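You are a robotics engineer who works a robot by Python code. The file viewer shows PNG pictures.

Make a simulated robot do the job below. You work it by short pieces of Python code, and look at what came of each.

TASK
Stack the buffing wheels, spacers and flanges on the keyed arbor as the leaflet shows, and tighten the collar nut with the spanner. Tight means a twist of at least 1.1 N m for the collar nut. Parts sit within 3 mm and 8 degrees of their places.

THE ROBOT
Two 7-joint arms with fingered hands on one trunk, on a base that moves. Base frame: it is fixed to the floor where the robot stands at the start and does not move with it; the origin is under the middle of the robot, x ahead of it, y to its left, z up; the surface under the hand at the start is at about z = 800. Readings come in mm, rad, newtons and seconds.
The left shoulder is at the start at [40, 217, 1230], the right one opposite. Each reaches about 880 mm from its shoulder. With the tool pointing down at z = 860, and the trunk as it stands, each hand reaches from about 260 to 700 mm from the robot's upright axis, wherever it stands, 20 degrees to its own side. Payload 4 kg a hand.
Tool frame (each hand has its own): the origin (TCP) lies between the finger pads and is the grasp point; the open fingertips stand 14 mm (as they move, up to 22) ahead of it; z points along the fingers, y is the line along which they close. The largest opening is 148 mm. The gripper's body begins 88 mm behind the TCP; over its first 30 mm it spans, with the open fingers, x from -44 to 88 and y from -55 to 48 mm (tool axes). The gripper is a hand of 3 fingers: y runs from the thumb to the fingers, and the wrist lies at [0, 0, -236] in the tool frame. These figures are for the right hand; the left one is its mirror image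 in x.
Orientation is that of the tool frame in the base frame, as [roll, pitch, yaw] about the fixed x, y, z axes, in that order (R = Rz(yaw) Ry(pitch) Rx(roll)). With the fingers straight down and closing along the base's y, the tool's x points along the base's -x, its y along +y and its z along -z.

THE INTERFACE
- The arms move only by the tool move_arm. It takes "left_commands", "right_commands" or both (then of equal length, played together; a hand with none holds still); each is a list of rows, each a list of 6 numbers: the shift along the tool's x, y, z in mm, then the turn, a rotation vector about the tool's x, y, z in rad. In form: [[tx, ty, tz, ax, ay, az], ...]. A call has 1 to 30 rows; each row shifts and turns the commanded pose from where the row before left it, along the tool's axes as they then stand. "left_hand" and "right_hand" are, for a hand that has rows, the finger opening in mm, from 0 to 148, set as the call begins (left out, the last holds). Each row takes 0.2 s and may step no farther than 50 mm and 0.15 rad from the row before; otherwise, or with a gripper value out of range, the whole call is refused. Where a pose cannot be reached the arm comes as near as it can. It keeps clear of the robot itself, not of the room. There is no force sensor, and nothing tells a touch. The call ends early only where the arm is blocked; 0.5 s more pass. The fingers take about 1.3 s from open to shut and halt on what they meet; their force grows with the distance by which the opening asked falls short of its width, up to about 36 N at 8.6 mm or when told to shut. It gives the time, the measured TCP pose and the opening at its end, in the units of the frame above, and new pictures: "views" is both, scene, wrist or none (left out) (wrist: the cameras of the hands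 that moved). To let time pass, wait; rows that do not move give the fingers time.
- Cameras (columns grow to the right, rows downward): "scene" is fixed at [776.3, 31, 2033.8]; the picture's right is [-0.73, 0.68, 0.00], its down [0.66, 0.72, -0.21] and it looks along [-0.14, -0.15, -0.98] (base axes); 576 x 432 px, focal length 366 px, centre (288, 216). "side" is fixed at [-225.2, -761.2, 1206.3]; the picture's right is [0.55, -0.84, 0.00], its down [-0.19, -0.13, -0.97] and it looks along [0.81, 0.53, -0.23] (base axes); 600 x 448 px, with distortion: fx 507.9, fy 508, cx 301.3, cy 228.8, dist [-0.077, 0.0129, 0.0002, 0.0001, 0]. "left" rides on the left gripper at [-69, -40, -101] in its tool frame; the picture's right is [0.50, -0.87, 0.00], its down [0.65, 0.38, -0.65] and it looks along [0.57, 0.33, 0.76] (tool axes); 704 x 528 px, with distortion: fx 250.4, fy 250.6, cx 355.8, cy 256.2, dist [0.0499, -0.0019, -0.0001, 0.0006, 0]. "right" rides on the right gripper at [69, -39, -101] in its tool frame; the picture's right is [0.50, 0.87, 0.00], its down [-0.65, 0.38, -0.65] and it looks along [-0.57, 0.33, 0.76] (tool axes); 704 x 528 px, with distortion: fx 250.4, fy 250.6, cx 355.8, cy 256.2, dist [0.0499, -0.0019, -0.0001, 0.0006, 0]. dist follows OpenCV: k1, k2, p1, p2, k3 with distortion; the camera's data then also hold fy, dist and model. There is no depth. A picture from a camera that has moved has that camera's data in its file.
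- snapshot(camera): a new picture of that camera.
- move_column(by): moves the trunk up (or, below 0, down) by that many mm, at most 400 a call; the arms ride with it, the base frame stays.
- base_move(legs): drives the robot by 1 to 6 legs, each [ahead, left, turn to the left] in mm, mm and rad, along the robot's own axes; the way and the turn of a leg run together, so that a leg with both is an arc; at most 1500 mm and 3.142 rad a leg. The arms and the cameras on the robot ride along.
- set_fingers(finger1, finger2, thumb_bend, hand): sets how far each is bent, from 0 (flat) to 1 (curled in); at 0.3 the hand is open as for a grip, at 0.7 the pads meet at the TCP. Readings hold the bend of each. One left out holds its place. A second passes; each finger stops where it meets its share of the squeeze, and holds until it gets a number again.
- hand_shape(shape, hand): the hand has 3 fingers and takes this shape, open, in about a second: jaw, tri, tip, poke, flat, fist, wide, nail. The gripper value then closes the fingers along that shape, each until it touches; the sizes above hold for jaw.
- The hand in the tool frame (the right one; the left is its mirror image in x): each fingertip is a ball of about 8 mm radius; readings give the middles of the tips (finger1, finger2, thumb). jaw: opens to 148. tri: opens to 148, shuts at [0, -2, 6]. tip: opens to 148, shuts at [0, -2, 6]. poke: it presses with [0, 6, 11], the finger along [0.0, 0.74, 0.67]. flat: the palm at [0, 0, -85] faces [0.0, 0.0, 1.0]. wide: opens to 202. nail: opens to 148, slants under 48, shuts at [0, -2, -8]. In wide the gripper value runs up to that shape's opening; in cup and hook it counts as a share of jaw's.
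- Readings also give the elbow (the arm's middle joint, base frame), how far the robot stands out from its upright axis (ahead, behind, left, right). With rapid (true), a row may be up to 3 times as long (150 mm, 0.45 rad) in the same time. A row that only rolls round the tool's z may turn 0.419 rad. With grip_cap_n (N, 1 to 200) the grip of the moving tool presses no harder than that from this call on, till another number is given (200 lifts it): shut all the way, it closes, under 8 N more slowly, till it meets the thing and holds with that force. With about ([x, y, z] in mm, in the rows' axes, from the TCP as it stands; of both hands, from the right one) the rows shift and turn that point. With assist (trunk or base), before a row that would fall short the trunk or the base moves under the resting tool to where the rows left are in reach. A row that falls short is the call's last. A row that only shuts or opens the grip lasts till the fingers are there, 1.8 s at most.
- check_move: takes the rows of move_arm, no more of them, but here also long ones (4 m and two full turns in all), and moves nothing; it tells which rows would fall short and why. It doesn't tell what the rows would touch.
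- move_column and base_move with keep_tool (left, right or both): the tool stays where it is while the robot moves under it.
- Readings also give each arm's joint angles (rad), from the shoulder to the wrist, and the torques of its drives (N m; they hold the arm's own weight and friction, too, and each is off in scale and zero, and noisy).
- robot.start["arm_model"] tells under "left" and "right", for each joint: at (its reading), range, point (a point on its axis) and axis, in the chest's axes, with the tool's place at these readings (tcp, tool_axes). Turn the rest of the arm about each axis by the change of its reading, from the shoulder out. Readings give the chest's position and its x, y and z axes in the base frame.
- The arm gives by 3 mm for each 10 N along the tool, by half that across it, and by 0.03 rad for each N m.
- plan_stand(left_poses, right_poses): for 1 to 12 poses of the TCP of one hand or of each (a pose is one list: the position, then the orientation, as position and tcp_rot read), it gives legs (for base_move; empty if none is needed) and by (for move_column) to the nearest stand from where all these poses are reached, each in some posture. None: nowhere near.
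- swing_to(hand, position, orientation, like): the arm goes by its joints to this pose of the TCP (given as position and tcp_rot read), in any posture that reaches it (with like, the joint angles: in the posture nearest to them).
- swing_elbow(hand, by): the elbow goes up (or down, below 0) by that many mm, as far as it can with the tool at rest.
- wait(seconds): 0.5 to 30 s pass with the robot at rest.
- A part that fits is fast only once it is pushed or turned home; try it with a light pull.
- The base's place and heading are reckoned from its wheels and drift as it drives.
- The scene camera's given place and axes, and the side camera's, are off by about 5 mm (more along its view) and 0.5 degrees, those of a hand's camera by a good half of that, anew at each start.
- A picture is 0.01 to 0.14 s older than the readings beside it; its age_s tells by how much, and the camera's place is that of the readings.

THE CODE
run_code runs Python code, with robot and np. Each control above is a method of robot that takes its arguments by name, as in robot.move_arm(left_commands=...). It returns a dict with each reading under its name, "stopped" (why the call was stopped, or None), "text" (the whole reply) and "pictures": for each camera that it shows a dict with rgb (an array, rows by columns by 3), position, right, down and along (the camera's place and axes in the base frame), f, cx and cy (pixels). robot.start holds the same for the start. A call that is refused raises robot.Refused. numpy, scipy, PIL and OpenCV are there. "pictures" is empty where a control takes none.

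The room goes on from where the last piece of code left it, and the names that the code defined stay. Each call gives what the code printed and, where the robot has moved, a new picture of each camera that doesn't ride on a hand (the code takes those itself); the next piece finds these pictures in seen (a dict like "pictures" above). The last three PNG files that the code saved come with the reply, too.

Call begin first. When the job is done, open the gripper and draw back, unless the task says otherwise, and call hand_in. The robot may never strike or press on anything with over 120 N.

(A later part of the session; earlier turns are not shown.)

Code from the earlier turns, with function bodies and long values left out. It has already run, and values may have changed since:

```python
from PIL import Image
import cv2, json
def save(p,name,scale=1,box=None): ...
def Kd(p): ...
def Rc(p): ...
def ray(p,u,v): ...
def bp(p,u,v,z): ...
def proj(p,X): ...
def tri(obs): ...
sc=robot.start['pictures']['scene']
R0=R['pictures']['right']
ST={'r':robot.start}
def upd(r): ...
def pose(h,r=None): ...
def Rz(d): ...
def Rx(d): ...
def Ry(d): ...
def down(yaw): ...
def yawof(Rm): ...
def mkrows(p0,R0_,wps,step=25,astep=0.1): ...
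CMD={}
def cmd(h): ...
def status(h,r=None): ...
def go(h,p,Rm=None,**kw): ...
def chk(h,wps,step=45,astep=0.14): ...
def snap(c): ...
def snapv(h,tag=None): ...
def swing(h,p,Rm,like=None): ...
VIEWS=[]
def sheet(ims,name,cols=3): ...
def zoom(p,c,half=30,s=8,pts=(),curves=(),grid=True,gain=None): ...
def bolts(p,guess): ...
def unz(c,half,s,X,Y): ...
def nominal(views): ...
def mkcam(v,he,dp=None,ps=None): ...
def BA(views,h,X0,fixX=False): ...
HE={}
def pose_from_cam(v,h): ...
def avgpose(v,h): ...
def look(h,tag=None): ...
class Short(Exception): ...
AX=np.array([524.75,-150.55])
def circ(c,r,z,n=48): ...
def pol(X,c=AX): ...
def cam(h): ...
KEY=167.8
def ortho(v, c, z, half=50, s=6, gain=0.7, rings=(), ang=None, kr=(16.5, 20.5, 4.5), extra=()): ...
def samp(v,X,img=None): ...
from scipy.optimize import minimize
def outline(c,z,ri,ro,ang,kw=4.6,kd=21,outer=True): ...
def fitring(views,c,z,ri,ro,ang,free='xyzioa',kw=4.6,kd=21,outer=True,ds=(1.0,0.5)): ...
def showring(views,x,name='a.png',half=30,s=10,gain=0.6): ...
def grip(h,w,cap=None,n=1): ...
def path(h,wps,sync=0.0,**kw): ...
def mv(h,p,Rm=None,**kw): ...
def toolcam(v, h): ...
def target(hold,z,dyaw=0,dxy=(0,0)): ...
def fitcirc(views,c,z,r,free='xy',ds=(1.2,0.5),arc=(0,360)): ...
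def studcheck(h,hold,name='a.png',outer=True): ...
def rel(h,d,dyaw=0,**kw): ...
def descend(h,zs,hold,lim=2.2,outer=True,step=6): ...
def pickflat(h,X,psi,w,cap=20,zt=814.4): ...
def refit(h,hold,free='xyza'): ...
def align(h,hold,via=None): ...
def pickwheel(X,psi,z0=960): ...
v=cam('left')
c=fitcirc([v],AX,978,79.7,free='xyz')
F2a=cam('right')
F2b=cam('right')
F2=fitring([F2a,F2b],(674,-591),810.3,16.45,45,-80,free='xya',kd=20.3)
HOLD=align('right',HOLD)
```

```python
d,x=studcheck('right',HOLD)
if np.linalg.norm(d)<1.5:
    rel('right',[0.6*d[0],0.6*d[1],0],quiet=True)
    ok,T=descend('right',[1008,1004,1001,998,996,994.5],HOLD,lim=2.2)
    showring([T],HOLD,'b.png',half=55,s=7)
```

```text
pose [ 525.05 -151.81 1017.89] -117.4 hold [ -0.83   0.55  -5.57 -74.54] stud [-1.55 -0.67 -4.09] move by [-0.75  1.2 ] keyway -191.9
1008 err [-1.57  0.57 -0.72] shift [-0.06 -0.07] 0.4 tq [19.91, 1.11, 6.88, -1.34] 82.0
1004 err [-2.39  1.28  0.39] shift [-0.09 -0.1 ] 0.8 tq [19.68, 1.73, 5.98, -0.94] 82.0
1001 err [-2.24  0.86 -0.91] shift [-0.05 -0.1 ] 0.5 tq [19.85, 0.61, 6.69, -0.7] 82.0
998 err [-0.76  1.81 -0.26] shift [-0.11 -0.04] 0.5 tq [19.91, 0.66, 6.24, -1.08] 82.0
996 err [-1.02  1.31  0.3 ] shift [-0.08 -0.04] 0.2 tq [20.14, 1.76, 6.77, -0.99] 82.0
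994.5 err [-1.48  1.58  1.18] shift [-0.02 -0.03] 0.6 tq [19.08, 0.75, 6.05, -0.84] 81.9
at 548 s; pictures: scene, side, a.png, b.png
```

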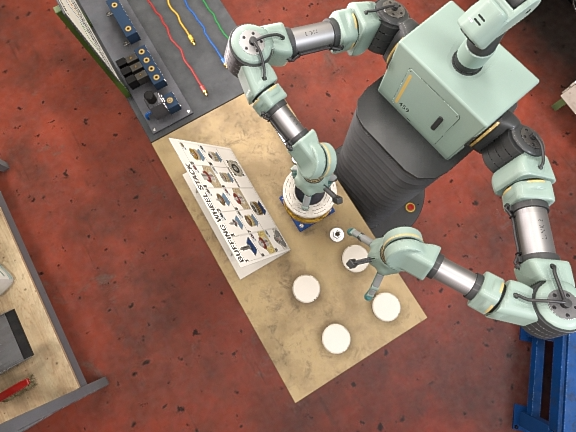

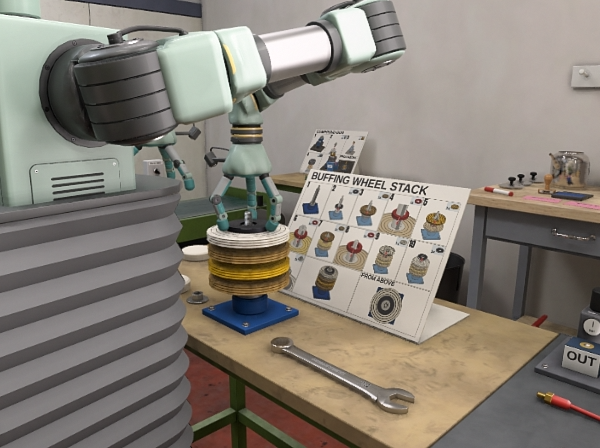

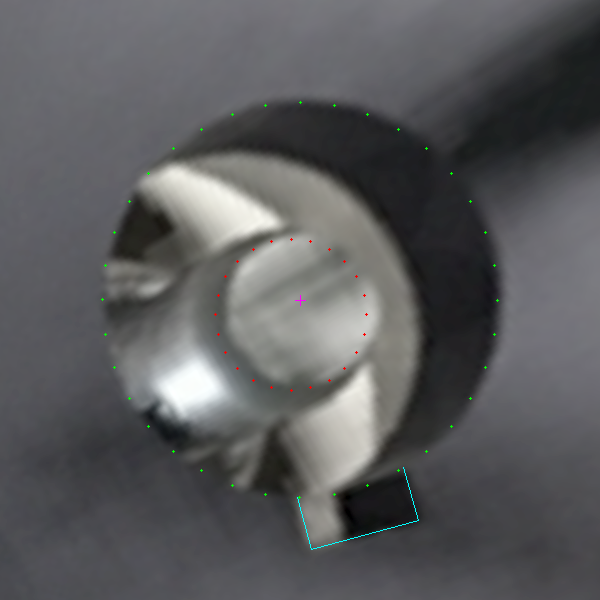

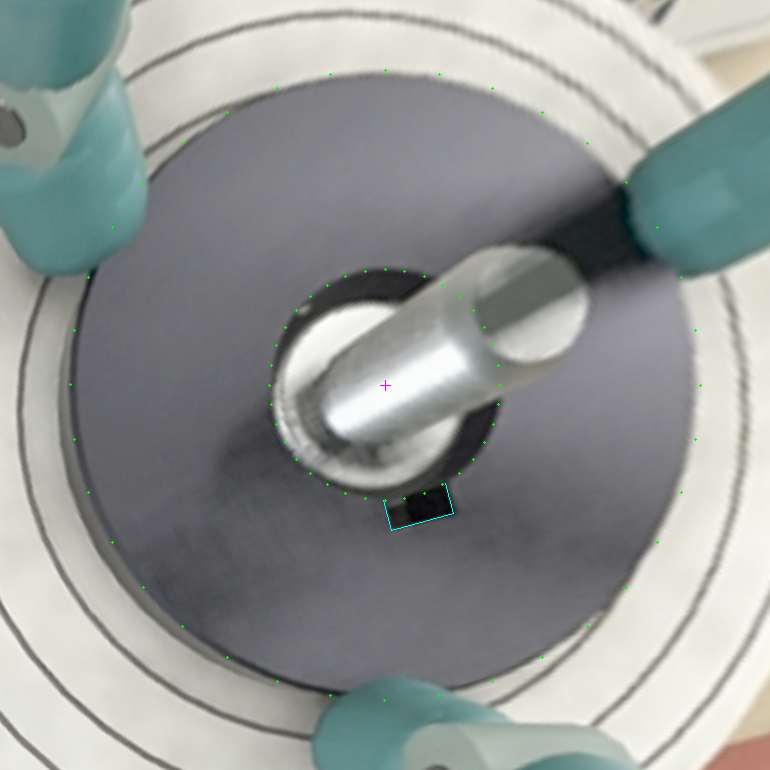

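```python
rel('right',[0,0,-0.7],quiet=True)
grip('right',110); upd(robot.wait(seconds=0.5))
rel('right',[0,0,60],step=15,quiet=True); va=cam('right')
path('right',[([525,-150,1055],down(140))],astep=0.14,sync=0.4,quiet=True); vb=cam('right')
FT=fitring([va,vb],AX,989.5,16.45,45,KEY,free='xyza',kd=20.3); print('top flange',FT)
mv('right',[430,-400,1040],down(100),step=30,quiet=True)
PV=[]
for p,y in [([410,-330,910],100),([400,-420,910],170),([390,-500,910],170),([400,-420,910],70)]:
    mv('right',p,down(y),step=25,astep=0.14,quiet=True); PV.append(cam('right'))
upd(robot.hand_shape(shape='tri',hand='left')); grip('left',60)
NV=[]
for y in (20,100,170):
    mv('left',[524,5,880],down(y),step=25,astep=0.14,quiet=True); NV.append(cam('left'))
sheet([zoom(v,proj(v,[524,-5,810])[0],50,5) for v in NV],'a.png',3)
sheet([Image.fromarray(v['rgb']) for v in PV],'b.png',2)
showring([va,vb],FT,'c.png',half=50,s=6)
```

```text
grip 110 -> 99.2 [[43.5, 25.0, 7.4], [-44.0, 24.4, 6.7], [-0.2, -50.2, 5.2]] [0.47, 0.47, 0.42] None
top flange [ 525.29 -150.64  990.31   16.45   45.    167.52    4.6    20.3 ]
grip 60 -> 60.2 [[-32.1, 19.0, 6.4], [33.9, 18.5, 6.4], [-0.1, -38.2, 6.6]] [0.54, 0.54, 0.53] None
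at 583 s; pictures: scene, side, a.png, b.png, c.png
```

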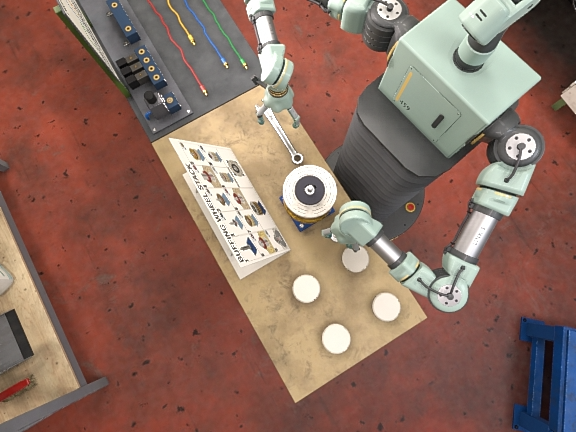

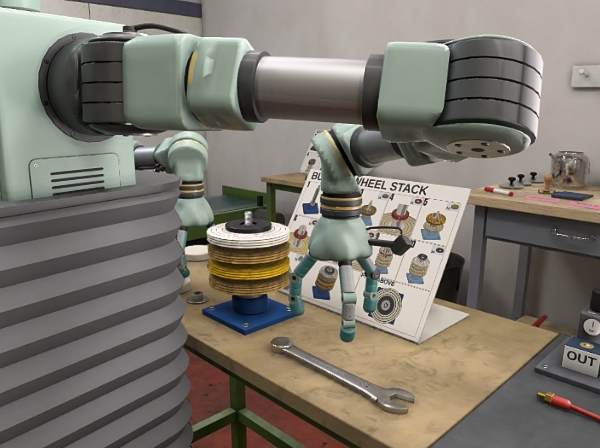

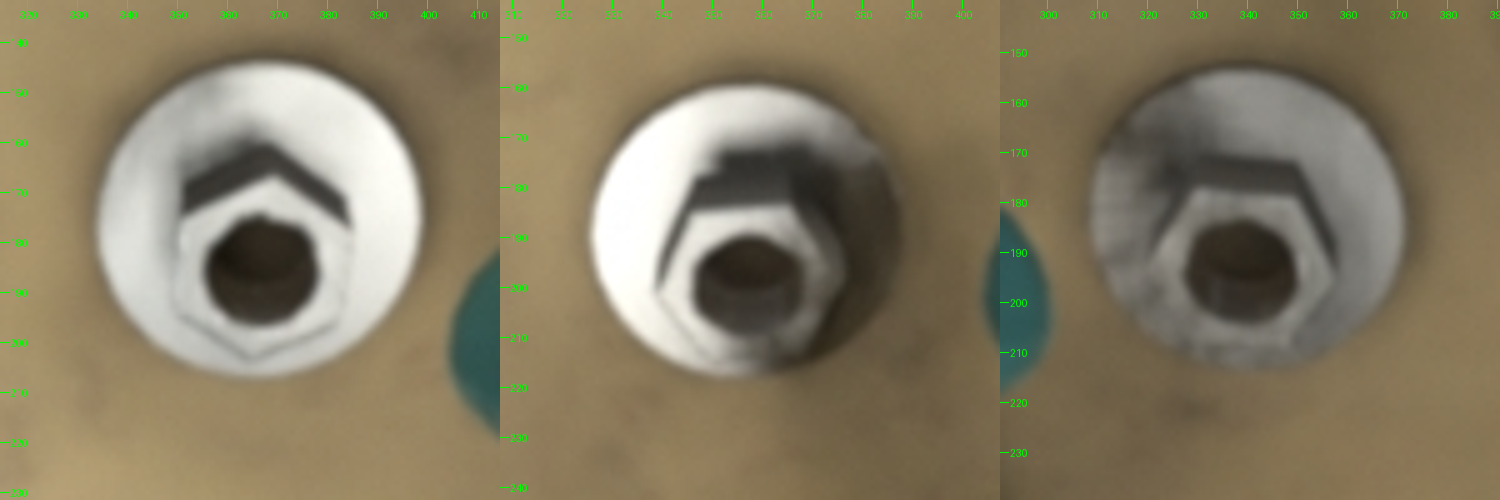

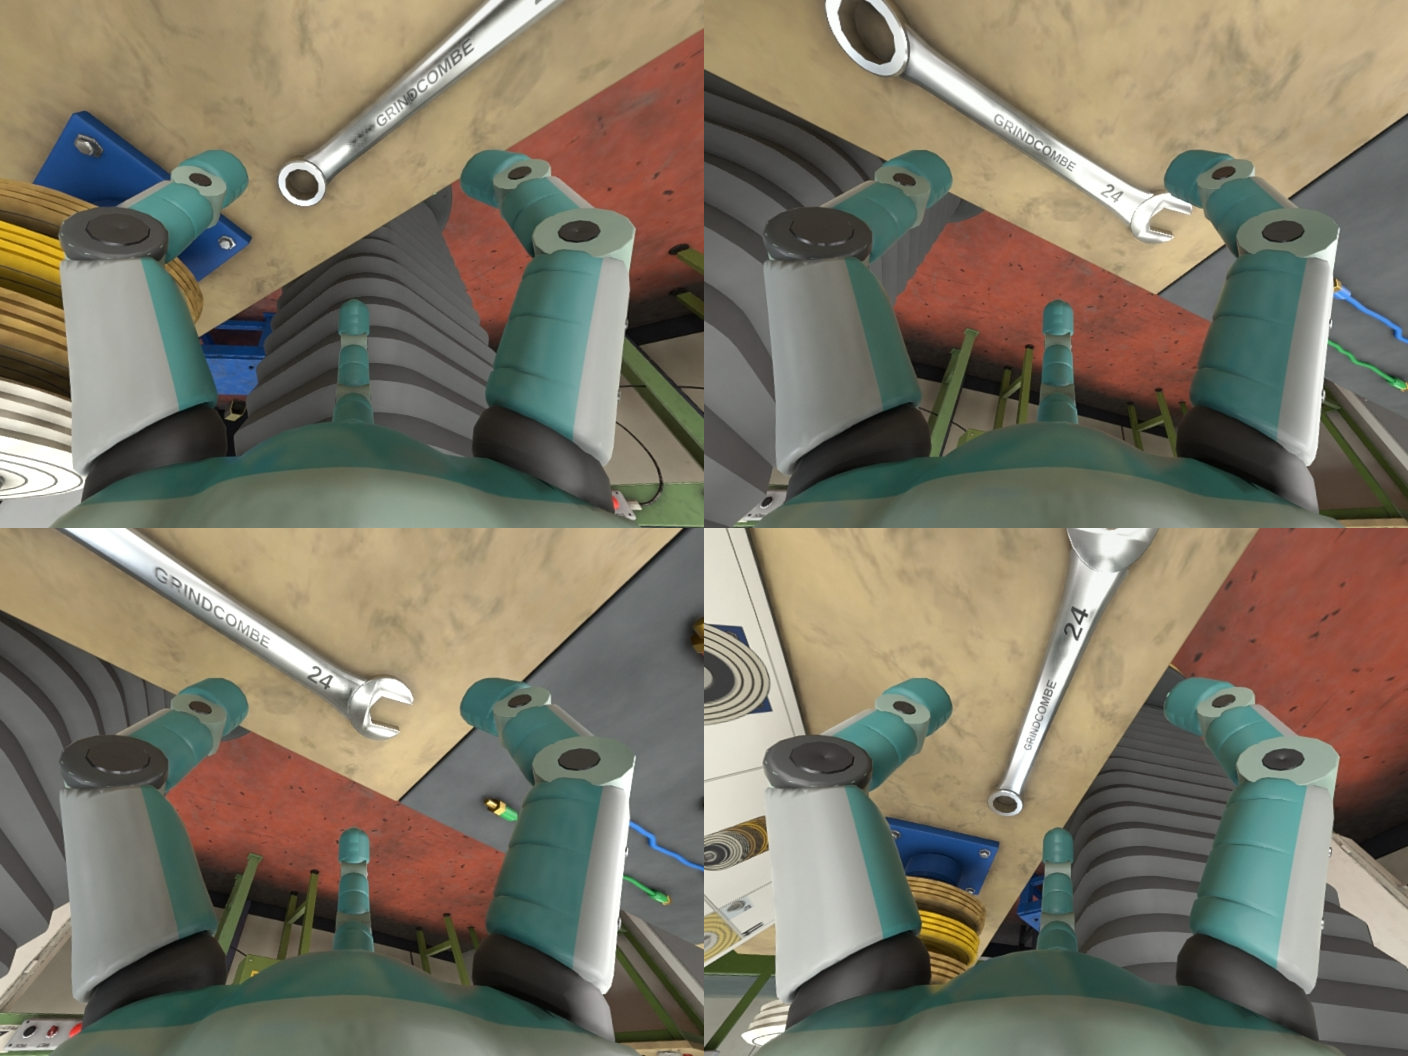

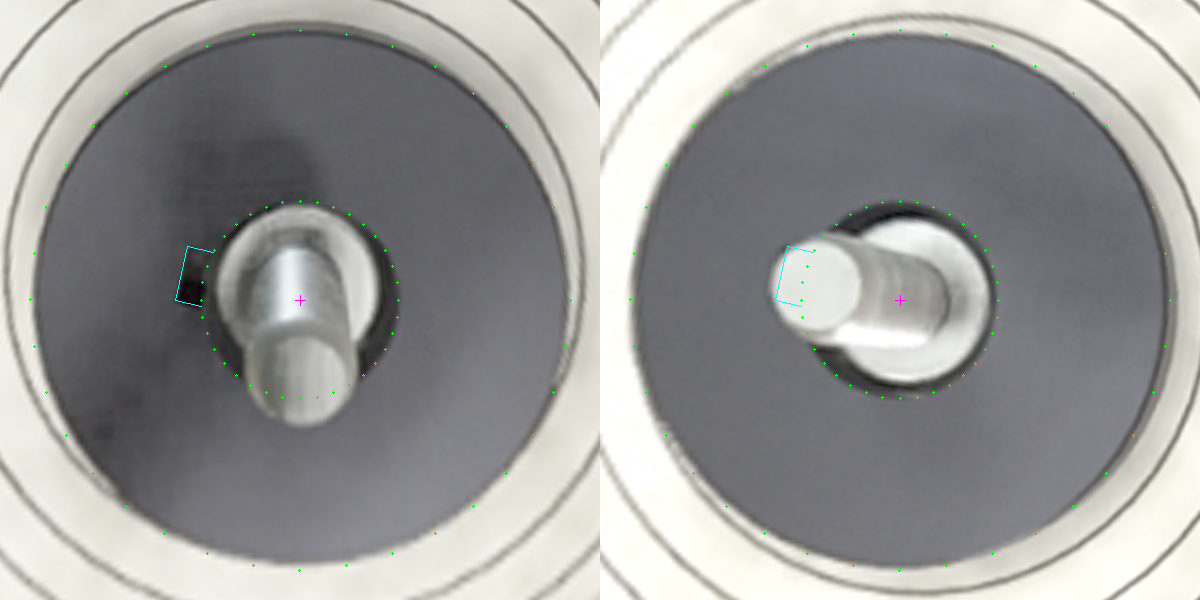

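```python
def hexpts(c,z,af,ang,n=7):
    # ang: direction of one flat's normal
    P=[];N=[]
    for k in range(6):
        a=np.radians(ang+60*k); e=np.array([np.cos(a),np.sin(a)]); t=np.array([-e[1],e[0]])
        for s_ in np.linspace(-.8,.8,n): P.append(e*af/2+t*s_*af/2*np.tan(np.pi/6)); N.append(e)
    P=np.array(P)+np.array(c[:2]); return np.c_[P,np.full(len(P),z)],np.c_[np.array(N),np.zeros(len(P))]
def fithex(views,c,z,ang,af=24,rb=8.0,free='xyza',ds=(0.9,0.45),wb=1.0):
    names='xyzafr'; x0=np.array([c[0],c[1],z,ang,af,rb],float); idx=[names.index(k) for k in free]; sc_=np.array([1,1,1.5,4,.5,.4])
    imgs=[cv2.GaussianBlur((np.sqrt(v['rgb']/255.)).astype(np.float32),(0,0),0.6) for v in views]
    a=np.radians(np.arange(0,360,10.)); Nb=np.c_[np.cos(a),np.sin(a),0*a]
    for dd in ds:
        def f(y):
            x=x0.copy(); x[idx]+=y*sc_[idx]; P,N=hexpts(x[:2],x[2],x[4],x[3]); Pb=x[:3]+Nb*x[5]
            g=lambda v,im,P,N: np.mean(np.linalg.norm(samp(v,P+N*dd,im)-samp(v,P-N*dd,im),axis=1)**0.6)
            return -sum(g(v,im,P,N)+wb*g(v,im,Pb,Nb) for v,im in zip(views,imgs))
        n=len(idx); s=minimize(f,np.zeros(n),method='Nelder-Mead',options=dict(initial_simplex=np.r_[np.zeros((1,n)),np.eye(n)*dd],xatol=0.01,fatol=1e-5,maxiter=1500))
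        x0[idx]+=s.x*sc_[idx]
    return x0
def showhex(views,x,name='a.png',half=26,s=10,gain=1):
    sheet([ortho(v,x[:2],x[2],half,s,gain,rings=(x[5],),extra=hexpts(x[:2],x[2],x[4],x[3])[0]) for v in views],name,min(len(views),int(1600//(2*half*s))))
X,e=tri([(NV[0],366.7,185.5),(NV[1],357,199.5),(NV[2],338.7,194)]); print(X,e)
best=[fithex(NV,X[:2],X[2],a,free='xyzafr') for a in (0,20,40)]
for b in best: print(b)
print(fitcirc(NV,X[:2],804,22,free='xyzr'))
showhex(NV,best[1])
```

```text
[523.26  -6.18 815.35] [array([0.4, 0.8]), array([ 0.5, -0.9]), array([-0.2,  0.2])]
[523.29  -6.13 815.89  14.21  24.04   7.95]
[523.27  -6.14 815.89  14.35  24.09   7.95]
[523.39  -6.07 816.05  48.02  23.62   7.97]
[523.32  -6.07 803.13  23.75]
at 583 s; pictures: a.png
```

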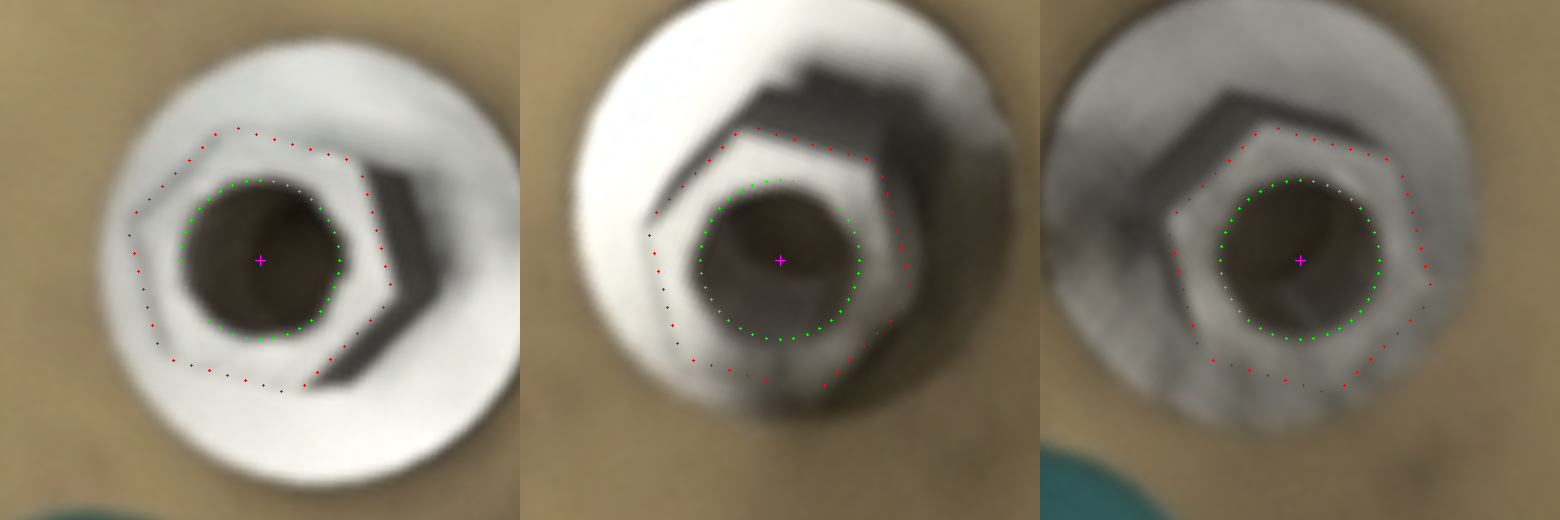

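```python
NUT=best[1].copy(); psi=164.3; h='left'
grip(h,40)
mv(h,[*NUT[:2],870],down(psi),step=15,quiet=True)
mv(h,[*NUT[:2],840],down(psi),step=10,quiet=True)
v=look(h); T=toolcam(v,h); P,Rm=v['pose']
x=fithex([T],Rz(-psi)[:2,:2]@(NUT[:2]-P[:2]),NUT[2]-P[2],NUT[3]-psi,free='xya'); d=Rz(psi)[:2,:2]@x[:2]; print(x,d,P)
assert np.linalg.norm(d)<3
p,Rm=cmd(h); go(h,[p[0]+d[0],p[1]+d[1],819.3],Rm,step=5)
save(snap(h),'b.png',2.5,(200,120,510,370))
grip(h,0,cap=12); upd(robot.wait(seconds=0.5))
rel(h,[0,0,30],step=6)
v=look(h); T=toolcam(v,h)
x=fithex([T],(0,0),-3,x[3],free='xyza'); print(x,ST['r']['left_grip_width'],ST['r']['left_fingertips']); showhex([T],x,half=32,s=12)
```

```text
grip 40 -> 39.8 [[-24.2, 14.4, 6.1], [23.3, 13.4, 5.7], [0.2, -27.0, 5.6]] [0.6, 0.6, 0.59] None
[   1.91    0.97  -23.41 -150.47   24.      8.  ] [-2.1  -0.42] [524.82  -5.78 839.3 ]
left t=588.3 p=[521.2  -4.4 819.7] yaw=164.4 tilt=0.4 w=40.3 q=[1.117, 0.483, -1.567, 1.96, -2.621, 1.859, 2.243] stop=None
   err [-0.26  2.02  0.4 ] [ 0.01 -0.34  0.09]
grip 0 -> 20.2 [[-14.3, 8.1, 6.2], [14.1, 8.5, 6.2], [-0.7, -18.2, 6.9]] [0.66, 0.65, 0.64] None
left t=591.7 p=[522.9  -6.2 851.1] yaw=164.3 tilt=0.4 w=20.4 q=[1.173, 0.489, -1.545, 2.004, -2.585, 1.911, 2.243] stop=None
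   err [1.44 0.22 1.8 ] [ 0.07 -0.35 -0.02]
[  -1.17   -0.46   -4.12 -147.46   24.      8.  ] 20.4 [[-14.5, 8.5, 5.1], [15.8, 7.9, 5.7], [-0.5, -18.1, 5.3]]
at 592 s; pictures: scene, side, b.png, a.png
```

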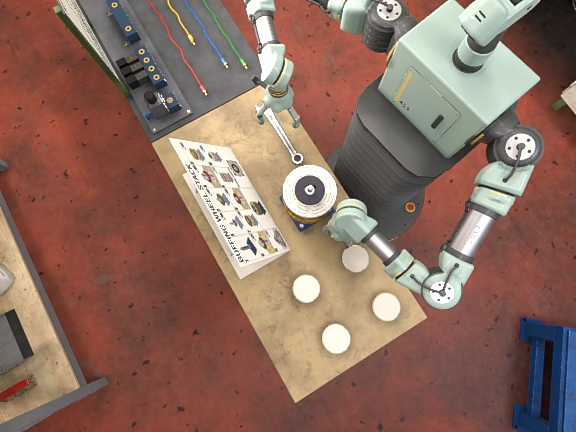

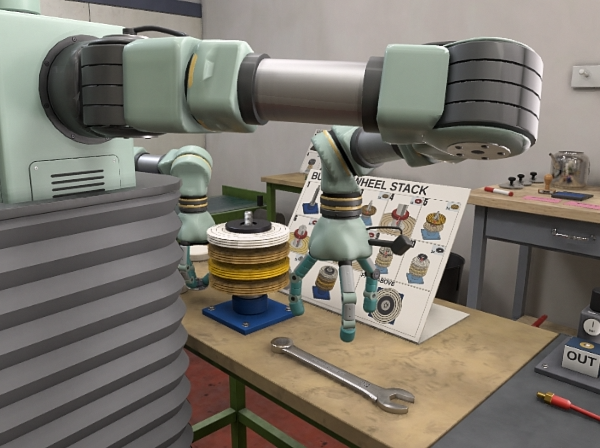

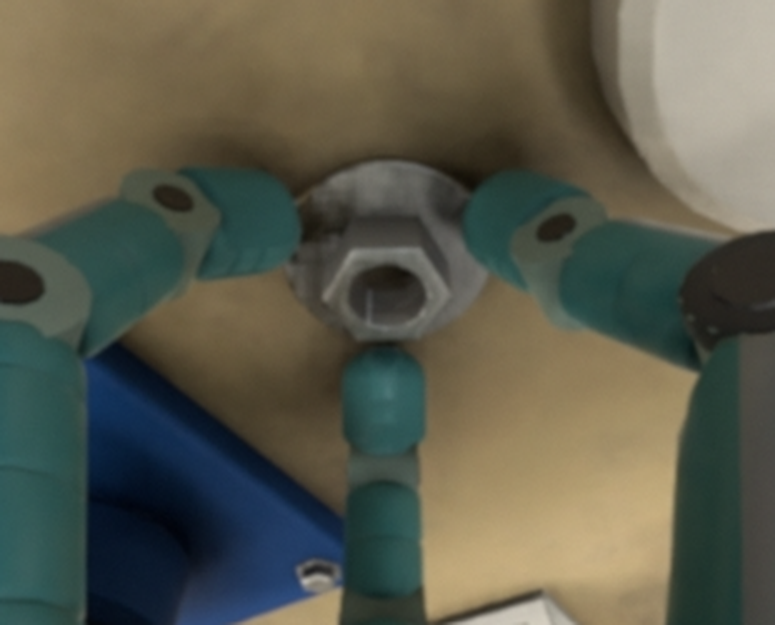

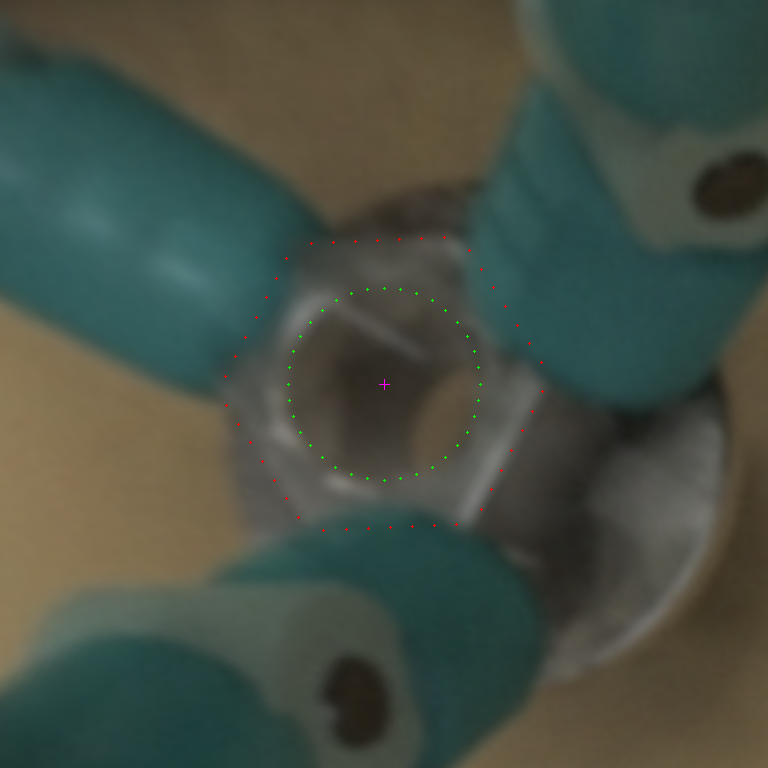

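```python
cands=[v for v in VIEWS if np.linalg.norm(v['pose'][0][:2]-AX)<8 and v['pose'][0][2]<950]
print(len(cands))
ims=[]
for v in cands[:6]:
    c=mkcam(v,HE[v['hand']]); d=c['position'][:2]-AX; a0=np.arctan2(d[1],d[0])
    s=14; ss=(np.arange(18*s)/s-9); zz=1016-np.arange(34*s)/s
    S_,Z_=np.meshgrid(ss,zz); a=a0+S_/8   # right in the picture = anticlockwise from above, as a viewer outside sees it
    uv=proj(c,np.c_[(AX[0]+8*np.cos(a)).ravel(),(AX[1]+8*np.sin(a)).ravel(),Z_.ravel()]).astype(np.float32)
    im=cv2.remap(c['rgb'],uv[:,0].reshape(S_.shape),uv[:,1].reshape(S_.shape),cv2.INTER_CUBIC)
    ims.append(Image.fromarray((255*(im/255.)**0.55).astype(np.uint8)))
sheet(ims,'a.png',6)
```

```text
6
at 592 s; pictures: a.png
```

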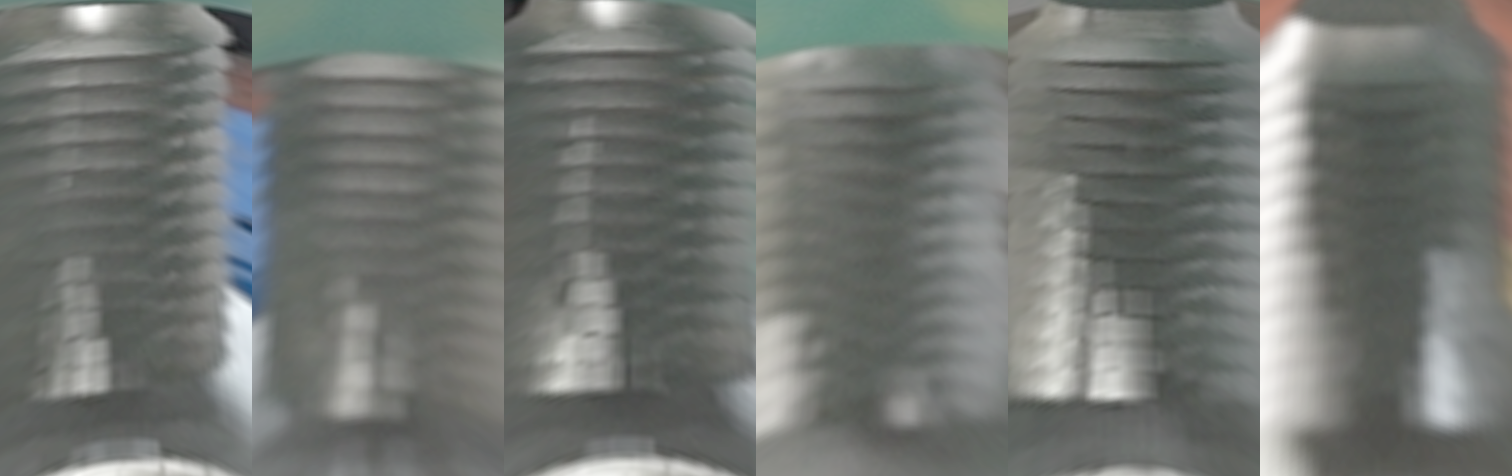

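```python
NH=x.copy(); psi=164.3
mv('left',[523,0,1065],down(psi),step=20,quiet=True)
off=Rz(psi)[:2,:2]@NH[:2]
mv('left',[*(AX-off),1065],down(psi),step=20)
mv('left',[*(AX-off),1042],down(psi),step=8)
v=look('left'); T=toolcam(v,'left'); P,Rm=v['pose']
x=fithex([T],NH[:2],NH[2],NH[3],free='xyza'); print(x,P)
col=fitcirc([T],x[:2],x[2]-13,23.8,free='xyz',arc=(-75,15)); print('collar',col)
c0=Rz(-psi)[:2,:2]@(AX-P[:2])
fl=fitcirc([T],c0,990.3-P[2],44.6,free='xy'); print('flange',fl,c0)
wh=fitcirc([T],c0,977.5-P[2],79.7,free='xy'); print('wheel',wh)
showhex([T],x,half=32,s=12,gain=0.8)
zoom(T,(356,200),(150,130),4,curves=[proj(T,circ(fl,44.6,fl[2])),proj(T,circ(wh,79.7,wh[2])),proj(T,circ(x,23.8,x[2]-13))],gain=0.8).save('b.png')
```

```text
left t=597.1 p=[ 520.8 -151.9 1065.2] yaw=164.4 tilt=0.2 w=20.3 q=[1.6, 0.082, -1.37, 1.765, -2.281, 2.196, 2.265] stop=None
   err [-2.7  -1.23  0.2 ] [-0.2   0.06  0.12]
left t=598.2 p=[ 524.9 -149.9 1041.6] yaw=164.3 tilt=0.4 w=20.2 q=[1.564, 0.084, -1.398, 1.773, -2.309, 2.169, 2.278] stop=None
   err [ 1.4   0.77 -0.4 ] [ 0.25 -0.31  0.  ]
[  -0.83   -0.91   -4.11 -148.64   24.      8.  ] [ 524.9  -149.76 1041.92]
collar [ -0.21  -1.85 -15.96  23.8 ]
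flange [ -0.17   0.17 -51.62  44.6 ] [-0.07  0.8 ]
wheel [  0.57   0.93 -64.42  79.7 ]
at 599 s; pictures: scene, side, a.png, b.png
```

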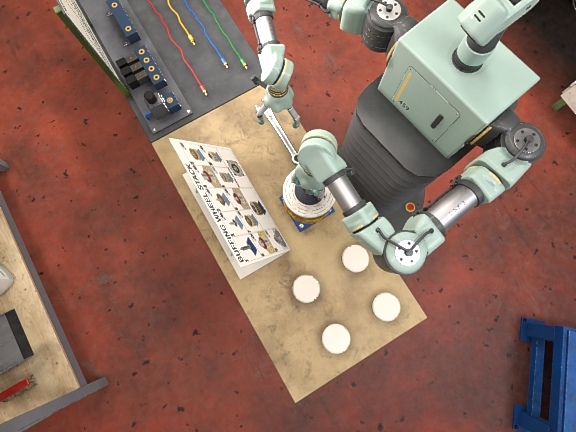

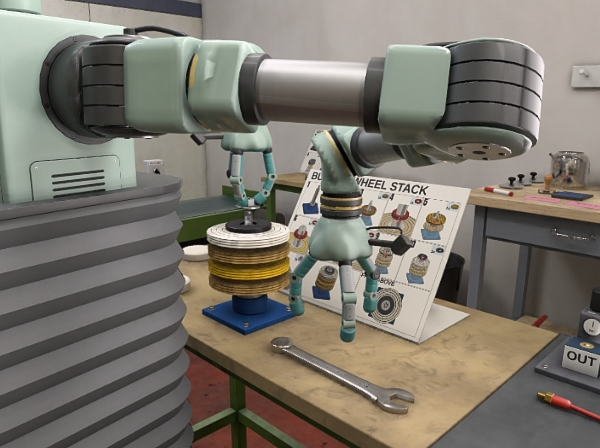

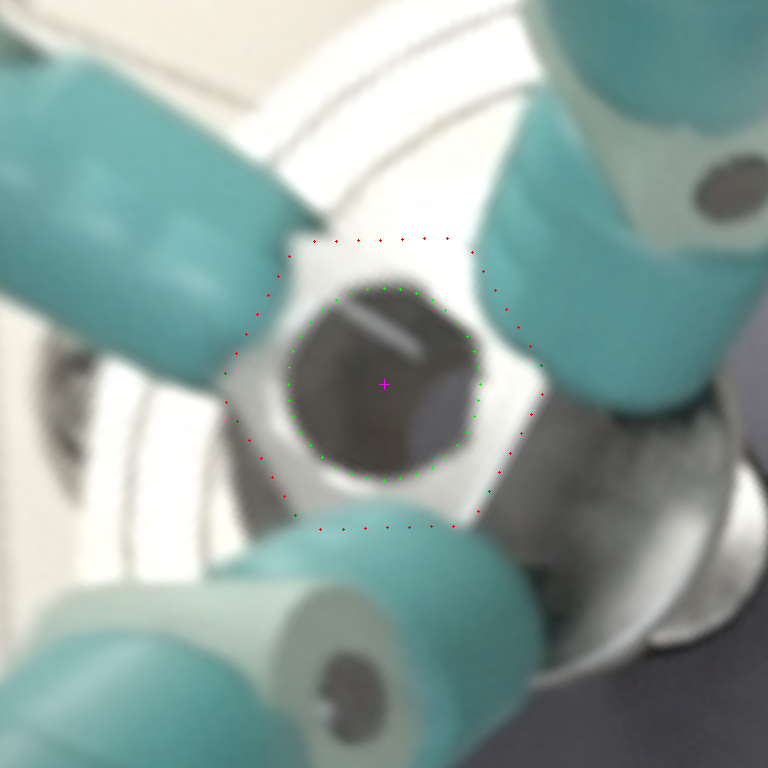

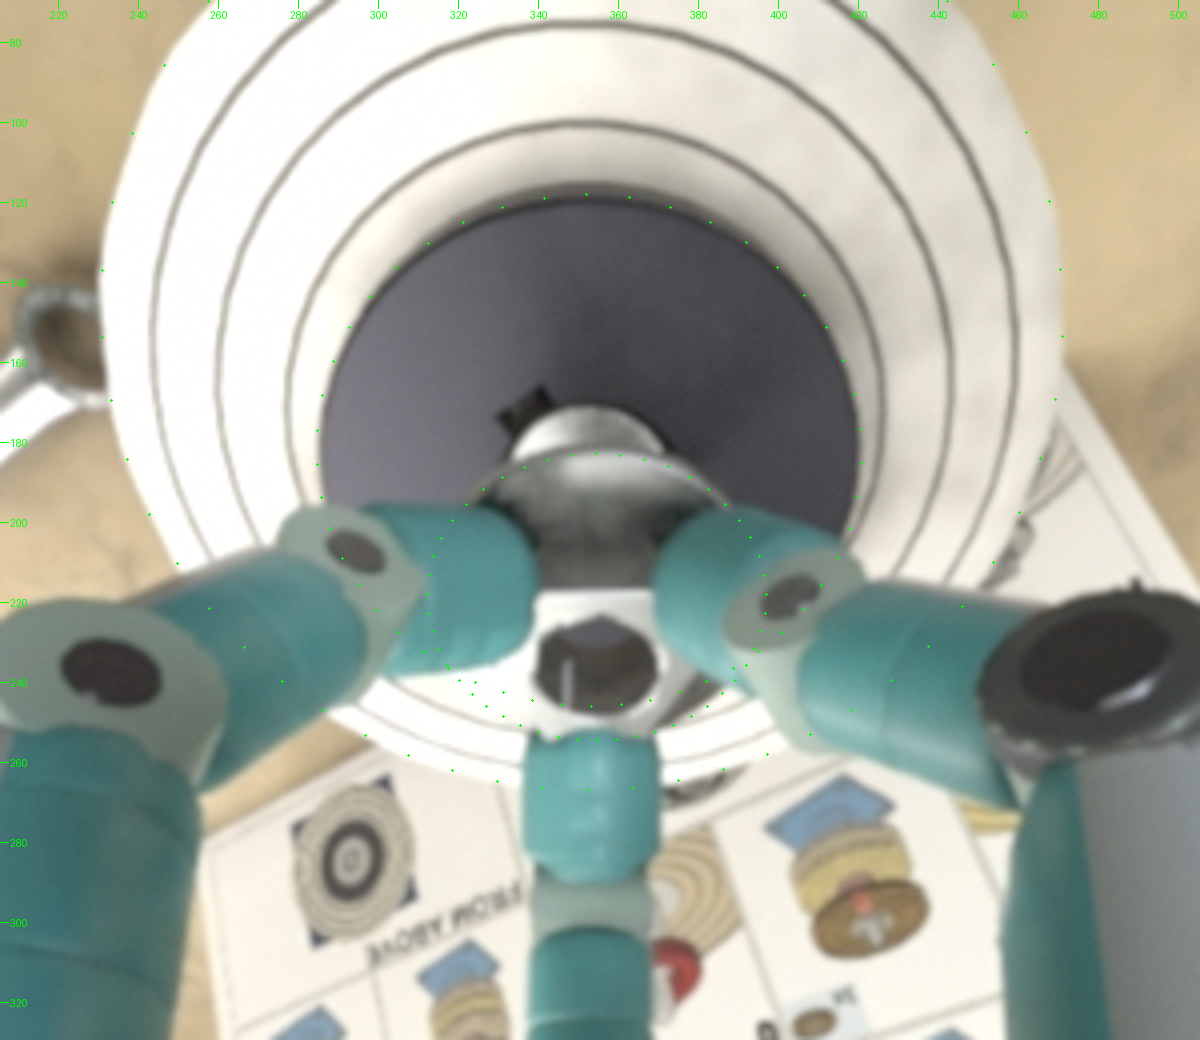

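```python
NH=x.copy()
rel('left',[-1.2,-1.4,0],quiet=True)
def nutstate(h='left',ref=None,name=None,free='xyza'):
    v=snapv(h); VIEWS.pop(); v['pose']=avgpose(v,h); T=toolcam(v,h); P,Rm=v['pose']; psi=yawof(Rm)
    ref=NH if ref is None else ref
    x=fithex([T],ref[:2],ref[2],ref[3],free=free)
    c0=Rz(-psi)[:2,:2]@(AX-P[:2]); fl=fitcirc([T],c0,990.3-P[2],44.6,free='xy')
    r=ST['r']
    print(f"cmd z {CMD[h][0][2]:.1f} err",P-CMD[h][0],'psi %.1f'%psi,'nut',x[:4],'axis',fl[:2],'top z %.1f'%(P[2]+x[2]),'tq',r[h+'_joint torques'],r[h+'_grip_width'])
    if name: zoom(T,(356,215),(90,75),6,curves=[proj(T,hexpts(x[:2],x[2],24,x[3])[0]),proj(T,circ(x,8,x[2],24))],gain=0.8).save(name)
    return x,P,T
for z in (1039,1037,1035.5,1034,1032.5,1031,1029.5,1028):
    p,Rm=cmd('left'); go('left',[p[0],p[1],z],Rm,quiet=True)
    x,P,T=nutstate(name='a.png')
    if P[2]-z>2: break
```

```text
cmd z 1039.0 err [ 1.29  0.26 -0.45] psi 164.2 nut [  -0.91   -0.82   -4.3  -148.55] axis [-0.17 -1.08] top z 1034.2 tq [18.89, 0.55, 6.59, 0.17, -0.13, 0.08, 0.12] 20.2
cmd z 1037.0 err [0.76 0.42 0.25] psi 164.2 nut [  -0.59   -1.06   -3.4  -148.29] axis [-0.35 -1.02] top z 1033.8 tq [18.62, -0.33, 6.99, -0.12, -0.29, 0.07, 0.13] 20.3
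cmd z 1035.5 err [ 2.05  0.7  -0.22] psi 164.4 nut [  -0.58   -1.06   -3.36 -148.27] axis [-0.3 -0.9] top z 1031.9 tq [18.2, -1.05, 6.52, -1.19, -0.14, -0.01, 0.12] 20.3
cmd z 1034.0 err [0.84 0.76 0.12] psi 164.3 nut [  -0.77   -0.97   -3.63 -148.3 ] axis [-0.49 -1.09] top z 1030.5 tq [18.32, 0.47, 6.95, -0.79, -0.24, 0.04, 0.12] 20.3
cmd z 1032.5 err [ 1.37 -0.24 -0.34] psi 164.3 nut [  -0.6    -1.05   -3.39 -148.29] axis [ 0.26 -1.44] top z 1028.8 tq [17.89, -0.16, 7.02, -0.16, -0.2, 0.07, 0.11] 20.3
cmd z 1031.0 err [ 1.75  1.6  -0.9 ] psi 164.3 nut [  -0.88   -0.89   -3.84 -148.23] axis [ 0.13 -0.7 ] top z 1026.3 tq [18.41, 0.36, 7.13, 0.31, -0.17, 0.01, 0.15] 20.3
cmd z 1029.5 err [ 2.34  0.25 -0.97] psi 164.3 nut [  -1.17   -0.52   -4.29 -150.11] axis [ 0.59 -0.86] top z 1024.2 tq [18.48, -0.89, 6.34, -1.64, -0.21, 0.09, 0.05] 20.6
cmd z 1028.0 err [2.35 0.15 0.34] psi 164.3 nut [  -0.95   -0.62   -3.86 -148.14] axis [ 0.68 -0.89] top z 1024.5 tq [18.19, -0.11, 6.74, -0.44, -0.25, 0.04, 0.17] 20.6
at 604 s; pictures: scene, side, a.png
```

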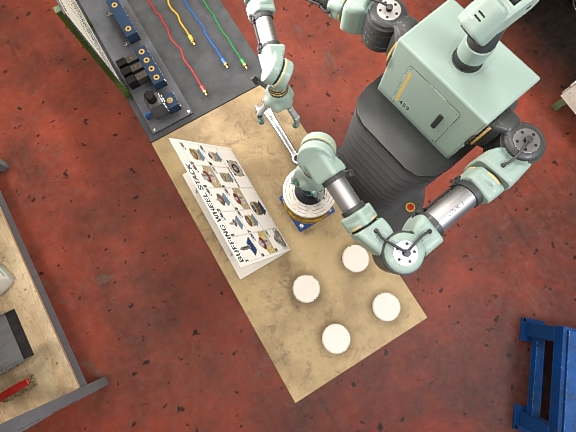

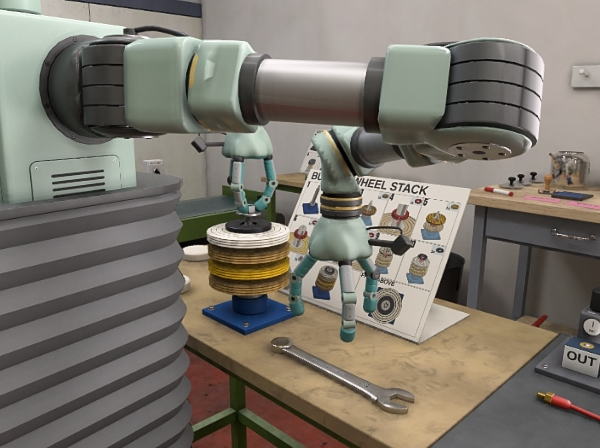

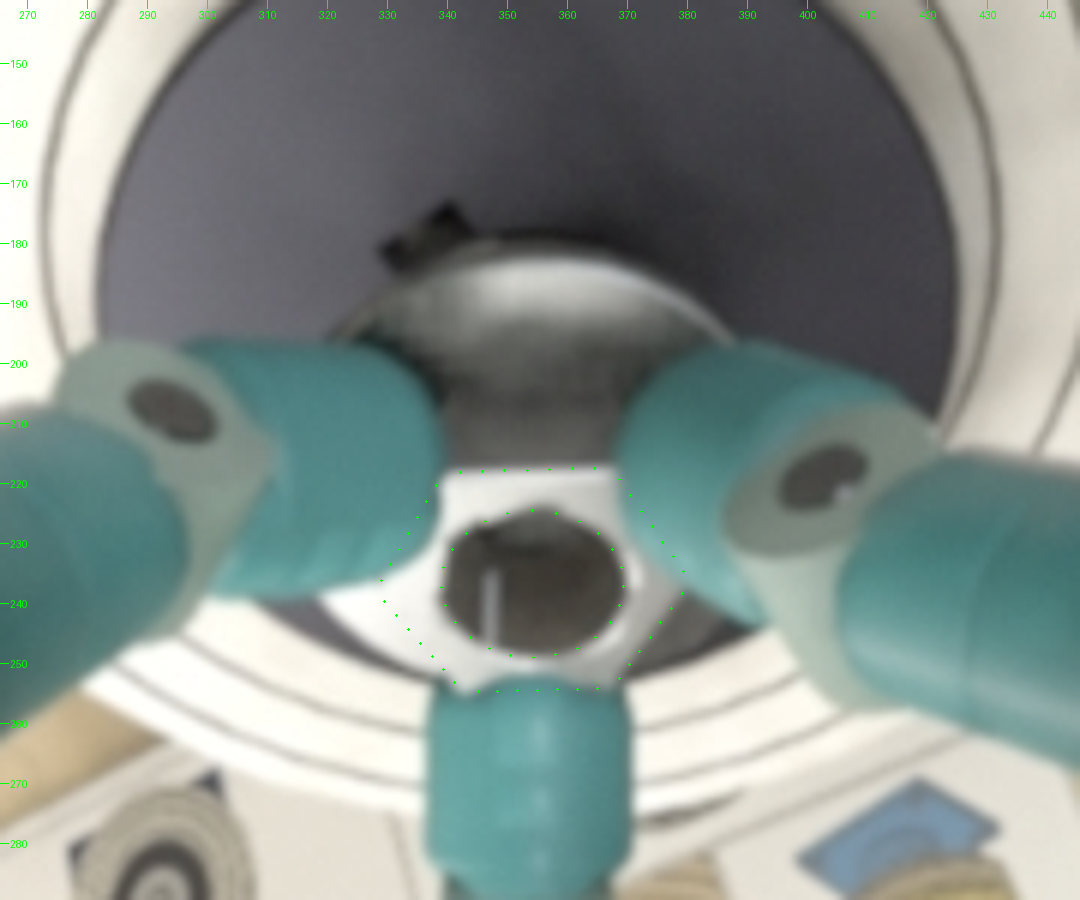

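```python
for z in np.arange(1026.5,1010,-1.5):
    p,Rm=cmd('left'); go('left',[p[0],p[1],z],Rm,quiet=True)
    x,P,T=nutstate(name='a.png')
    if P[2]-z>1.8 or x[2]>-2: break
```

```text
cmd z 1026.5 err [1.64 1.71 0.17] psi 164.3 nut [  -0.72   -0.75   -3.53 -147.33] axis [ 1.13 -1.27] top z 1023.1 tq [18.61, -0.08, 6.71, -0.54, -0.26, 0.04, 0.06] 20.6
cmd z 1025.0 err [ 1.42  1.19 -0.1 ] psi 164.3 nut [  -0.65   -0.78   -3.42 -147.33] axis [ 0.59 -1.18] top z 1021.5 tq [18.86, -0.75, 6.69, 0.07, -0.3, 0.05, 0.13] 20.6
cmd z 1023.5 err [ 1.87  0.84 -0.91] psi 164.3 nut [  -0.18   -1.02   -2.8  -147.44] axis [ 1.7  -1.36] top z 1019.8 tq [18.25, -0.99, 6.91, -0.9, -0.17, -0.02, 0.11] 20.6
cmd z 1022.0 err [ 1.86 -0.25 -0.48] psi 164.3 nut [  -1.51   -0.41   -4.55 -148.03] axis [ 0.89 -1.55] top z 1017.0 tq [18.0, 0.36, 6.94, 0.56, -0.25, 0.03, 0.04] 20.6
cmd z 1020.5 err [ 1.86 -0.15  0.82] psi 164.3 nut [  -1.33   -0.58   -4.26 -148.61] axis [ 1.13 -1.31] top z 1017.1 tq [17.84, 0.14, 6.63, -0.22, -0.19, 0.18, 0.14] 20.6
cmd z 1019.0 err [ 1.82 -0.22  0.36] psi 164.3 nut [   0.28   -1.38   -2.34 -148.89] axis [ 0.61 -1.38] top z 1017.0 tq [18.5, 0.2, 7.16, -0.71, -0.15, 0.15, 0.09] 20.6
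cmd z 1017.5 err [ 1.79 -0.19  1.63] psi 164.3 nut [   0.33   -1.44   -2.06 -148.24] axis [ 0.62 -1.38] top z 1017.1 tq [17.4, 0.36, 6.59, -0.24, -0.06, 0.18, 0.21] 20.6
cmd z 1016.0 err [1.55 0.58 2.98] psi 164.3 nut [  -0.05   -1.25   -2.27 -149.26] axis [ 0.51 -1.32] top z 1016.7 tq [15.98, 0.1, 4.84, -0.4, 0.04, 0.25, 0.1] 20.8
at 608 s; pictures: scene, side, a.png
```

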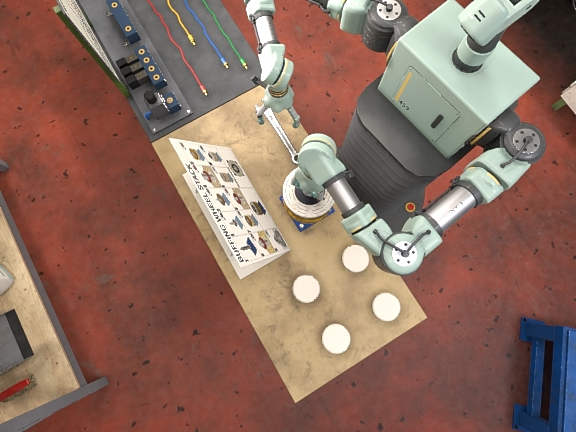

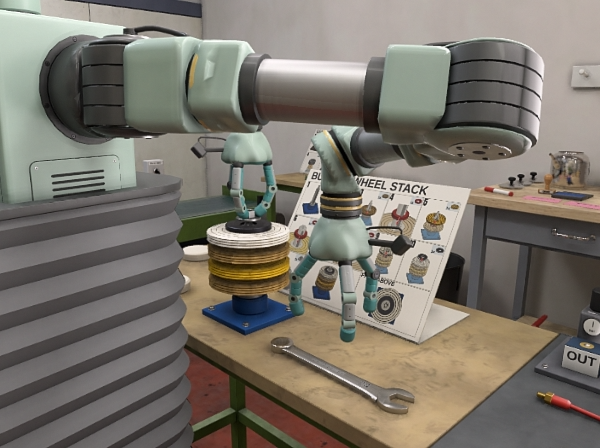

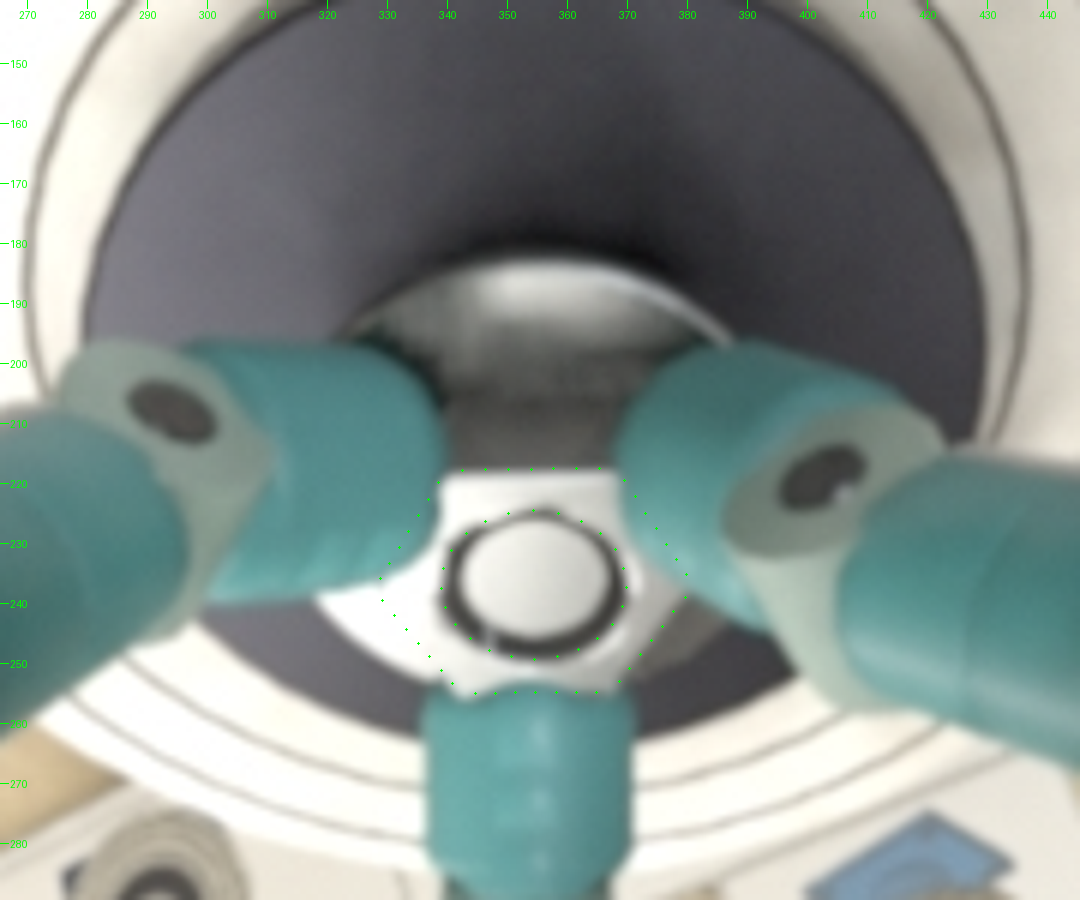

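```python
NC=np.array([-0.6,-1.0])
def turn(h,deg,dz=0,nc=None,**kw):
    nc=NC if nc is None else nc
    p,Rm=cmd(h); psi=yawof(Rm); c=p[:2]+Rz(psi)[:2,:2]@nc
    n=int(np.ceil(abs(deg)/8)); wps=[]
    for i in range(1,n+1):
        a=deg*i/n; wps.append((np.r_[c-Rz(psi+a)[:2,:2]@nc,p[2]+dz*i/n],Rz(a)@Rm))
    return path(h,wps,astep=0.145,quiet=True,**kw)
def studrel(T,x,P):
    # the stud's end on the nut's axis: its height over the nut's top
    s=fitcirc([T],x[:2],1013.8-P[2],6.3,free='z'); return s[2]-x[2]
NH=np.array([-0.6,-1.0,-3.4,-148.3,24,8])
rel('left',[0,0,1.0],quiet=True)
ims=[]
for k in range(5):
    turn('left',-60,-0.35,atol=3)
    x,P,T=nutstate(free='xya'); print('   stud over nut top %.1f'%studrel(T,x,P))
    ims.append(zoom(T,(356,225),(50,50),5,gain=0.8))
sheet(ims,'a.png',3)
```

```text
cmd z 1016.6 err [0.89 0.4  1.54] psi 104.4 nut [  -0.82   -0.84   -3.4  -149.31] axis [ 1.16 -1.49] top z 1014.8 tq [16.91, -0.24, 6.14, -1.57, -0.23, -0.08, 0.05] 20.6
   stud over nut top 2.8
cmd z 1016.3 err [ 1.06 -0.12  1.24] psi 44.6 nut [  -0.64   -0.55   -3.4  -149.21] axis [ 1.56 -1.73] top z 1014.1 tq [17.01, 0.75, 5.26, -1.49, -0.19, -0.17, -0.04] 21.2
   stud over nut top -0.4
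cmd z 1015.9 err [ 1.15 -0.14  0.62] psi -15.7 nut [  -0.93   -0.65   -3.4  -147.64] axis [ 2.36 -1.16] top z 1013.2 tq [17.61, 1.43, 5.34, -2.58, -0.32, -0.14, 0.1] 21.3
   stud over nut top -0.2
cmd z 1015.6 err [ 0.76 -0.28  2.52] psi -75.5 nut [  -0.57   -0.87   -3.4  -148.83] axis [ 1.16 -1.17] top z 1014.7 tq [17.71, 2.17, 5.76, -1.43, 0.06, 0.1, 0.02] 21.4
   stud over nut top 0.2
cmd z 1015.2 err [1.19 1.54 0.52] psi -135.8 nut [  -1.11   -0.71   -3.4  -149.73] axis [ 1.44 -1.39] top z 1012.4 tq [18.03, 1.43, 5.99, -1.97, 0.18, -0.07, -0.02] 21.3
   stud over nut top -0.1
at 620 s; pictures: scene, side, a.png
```

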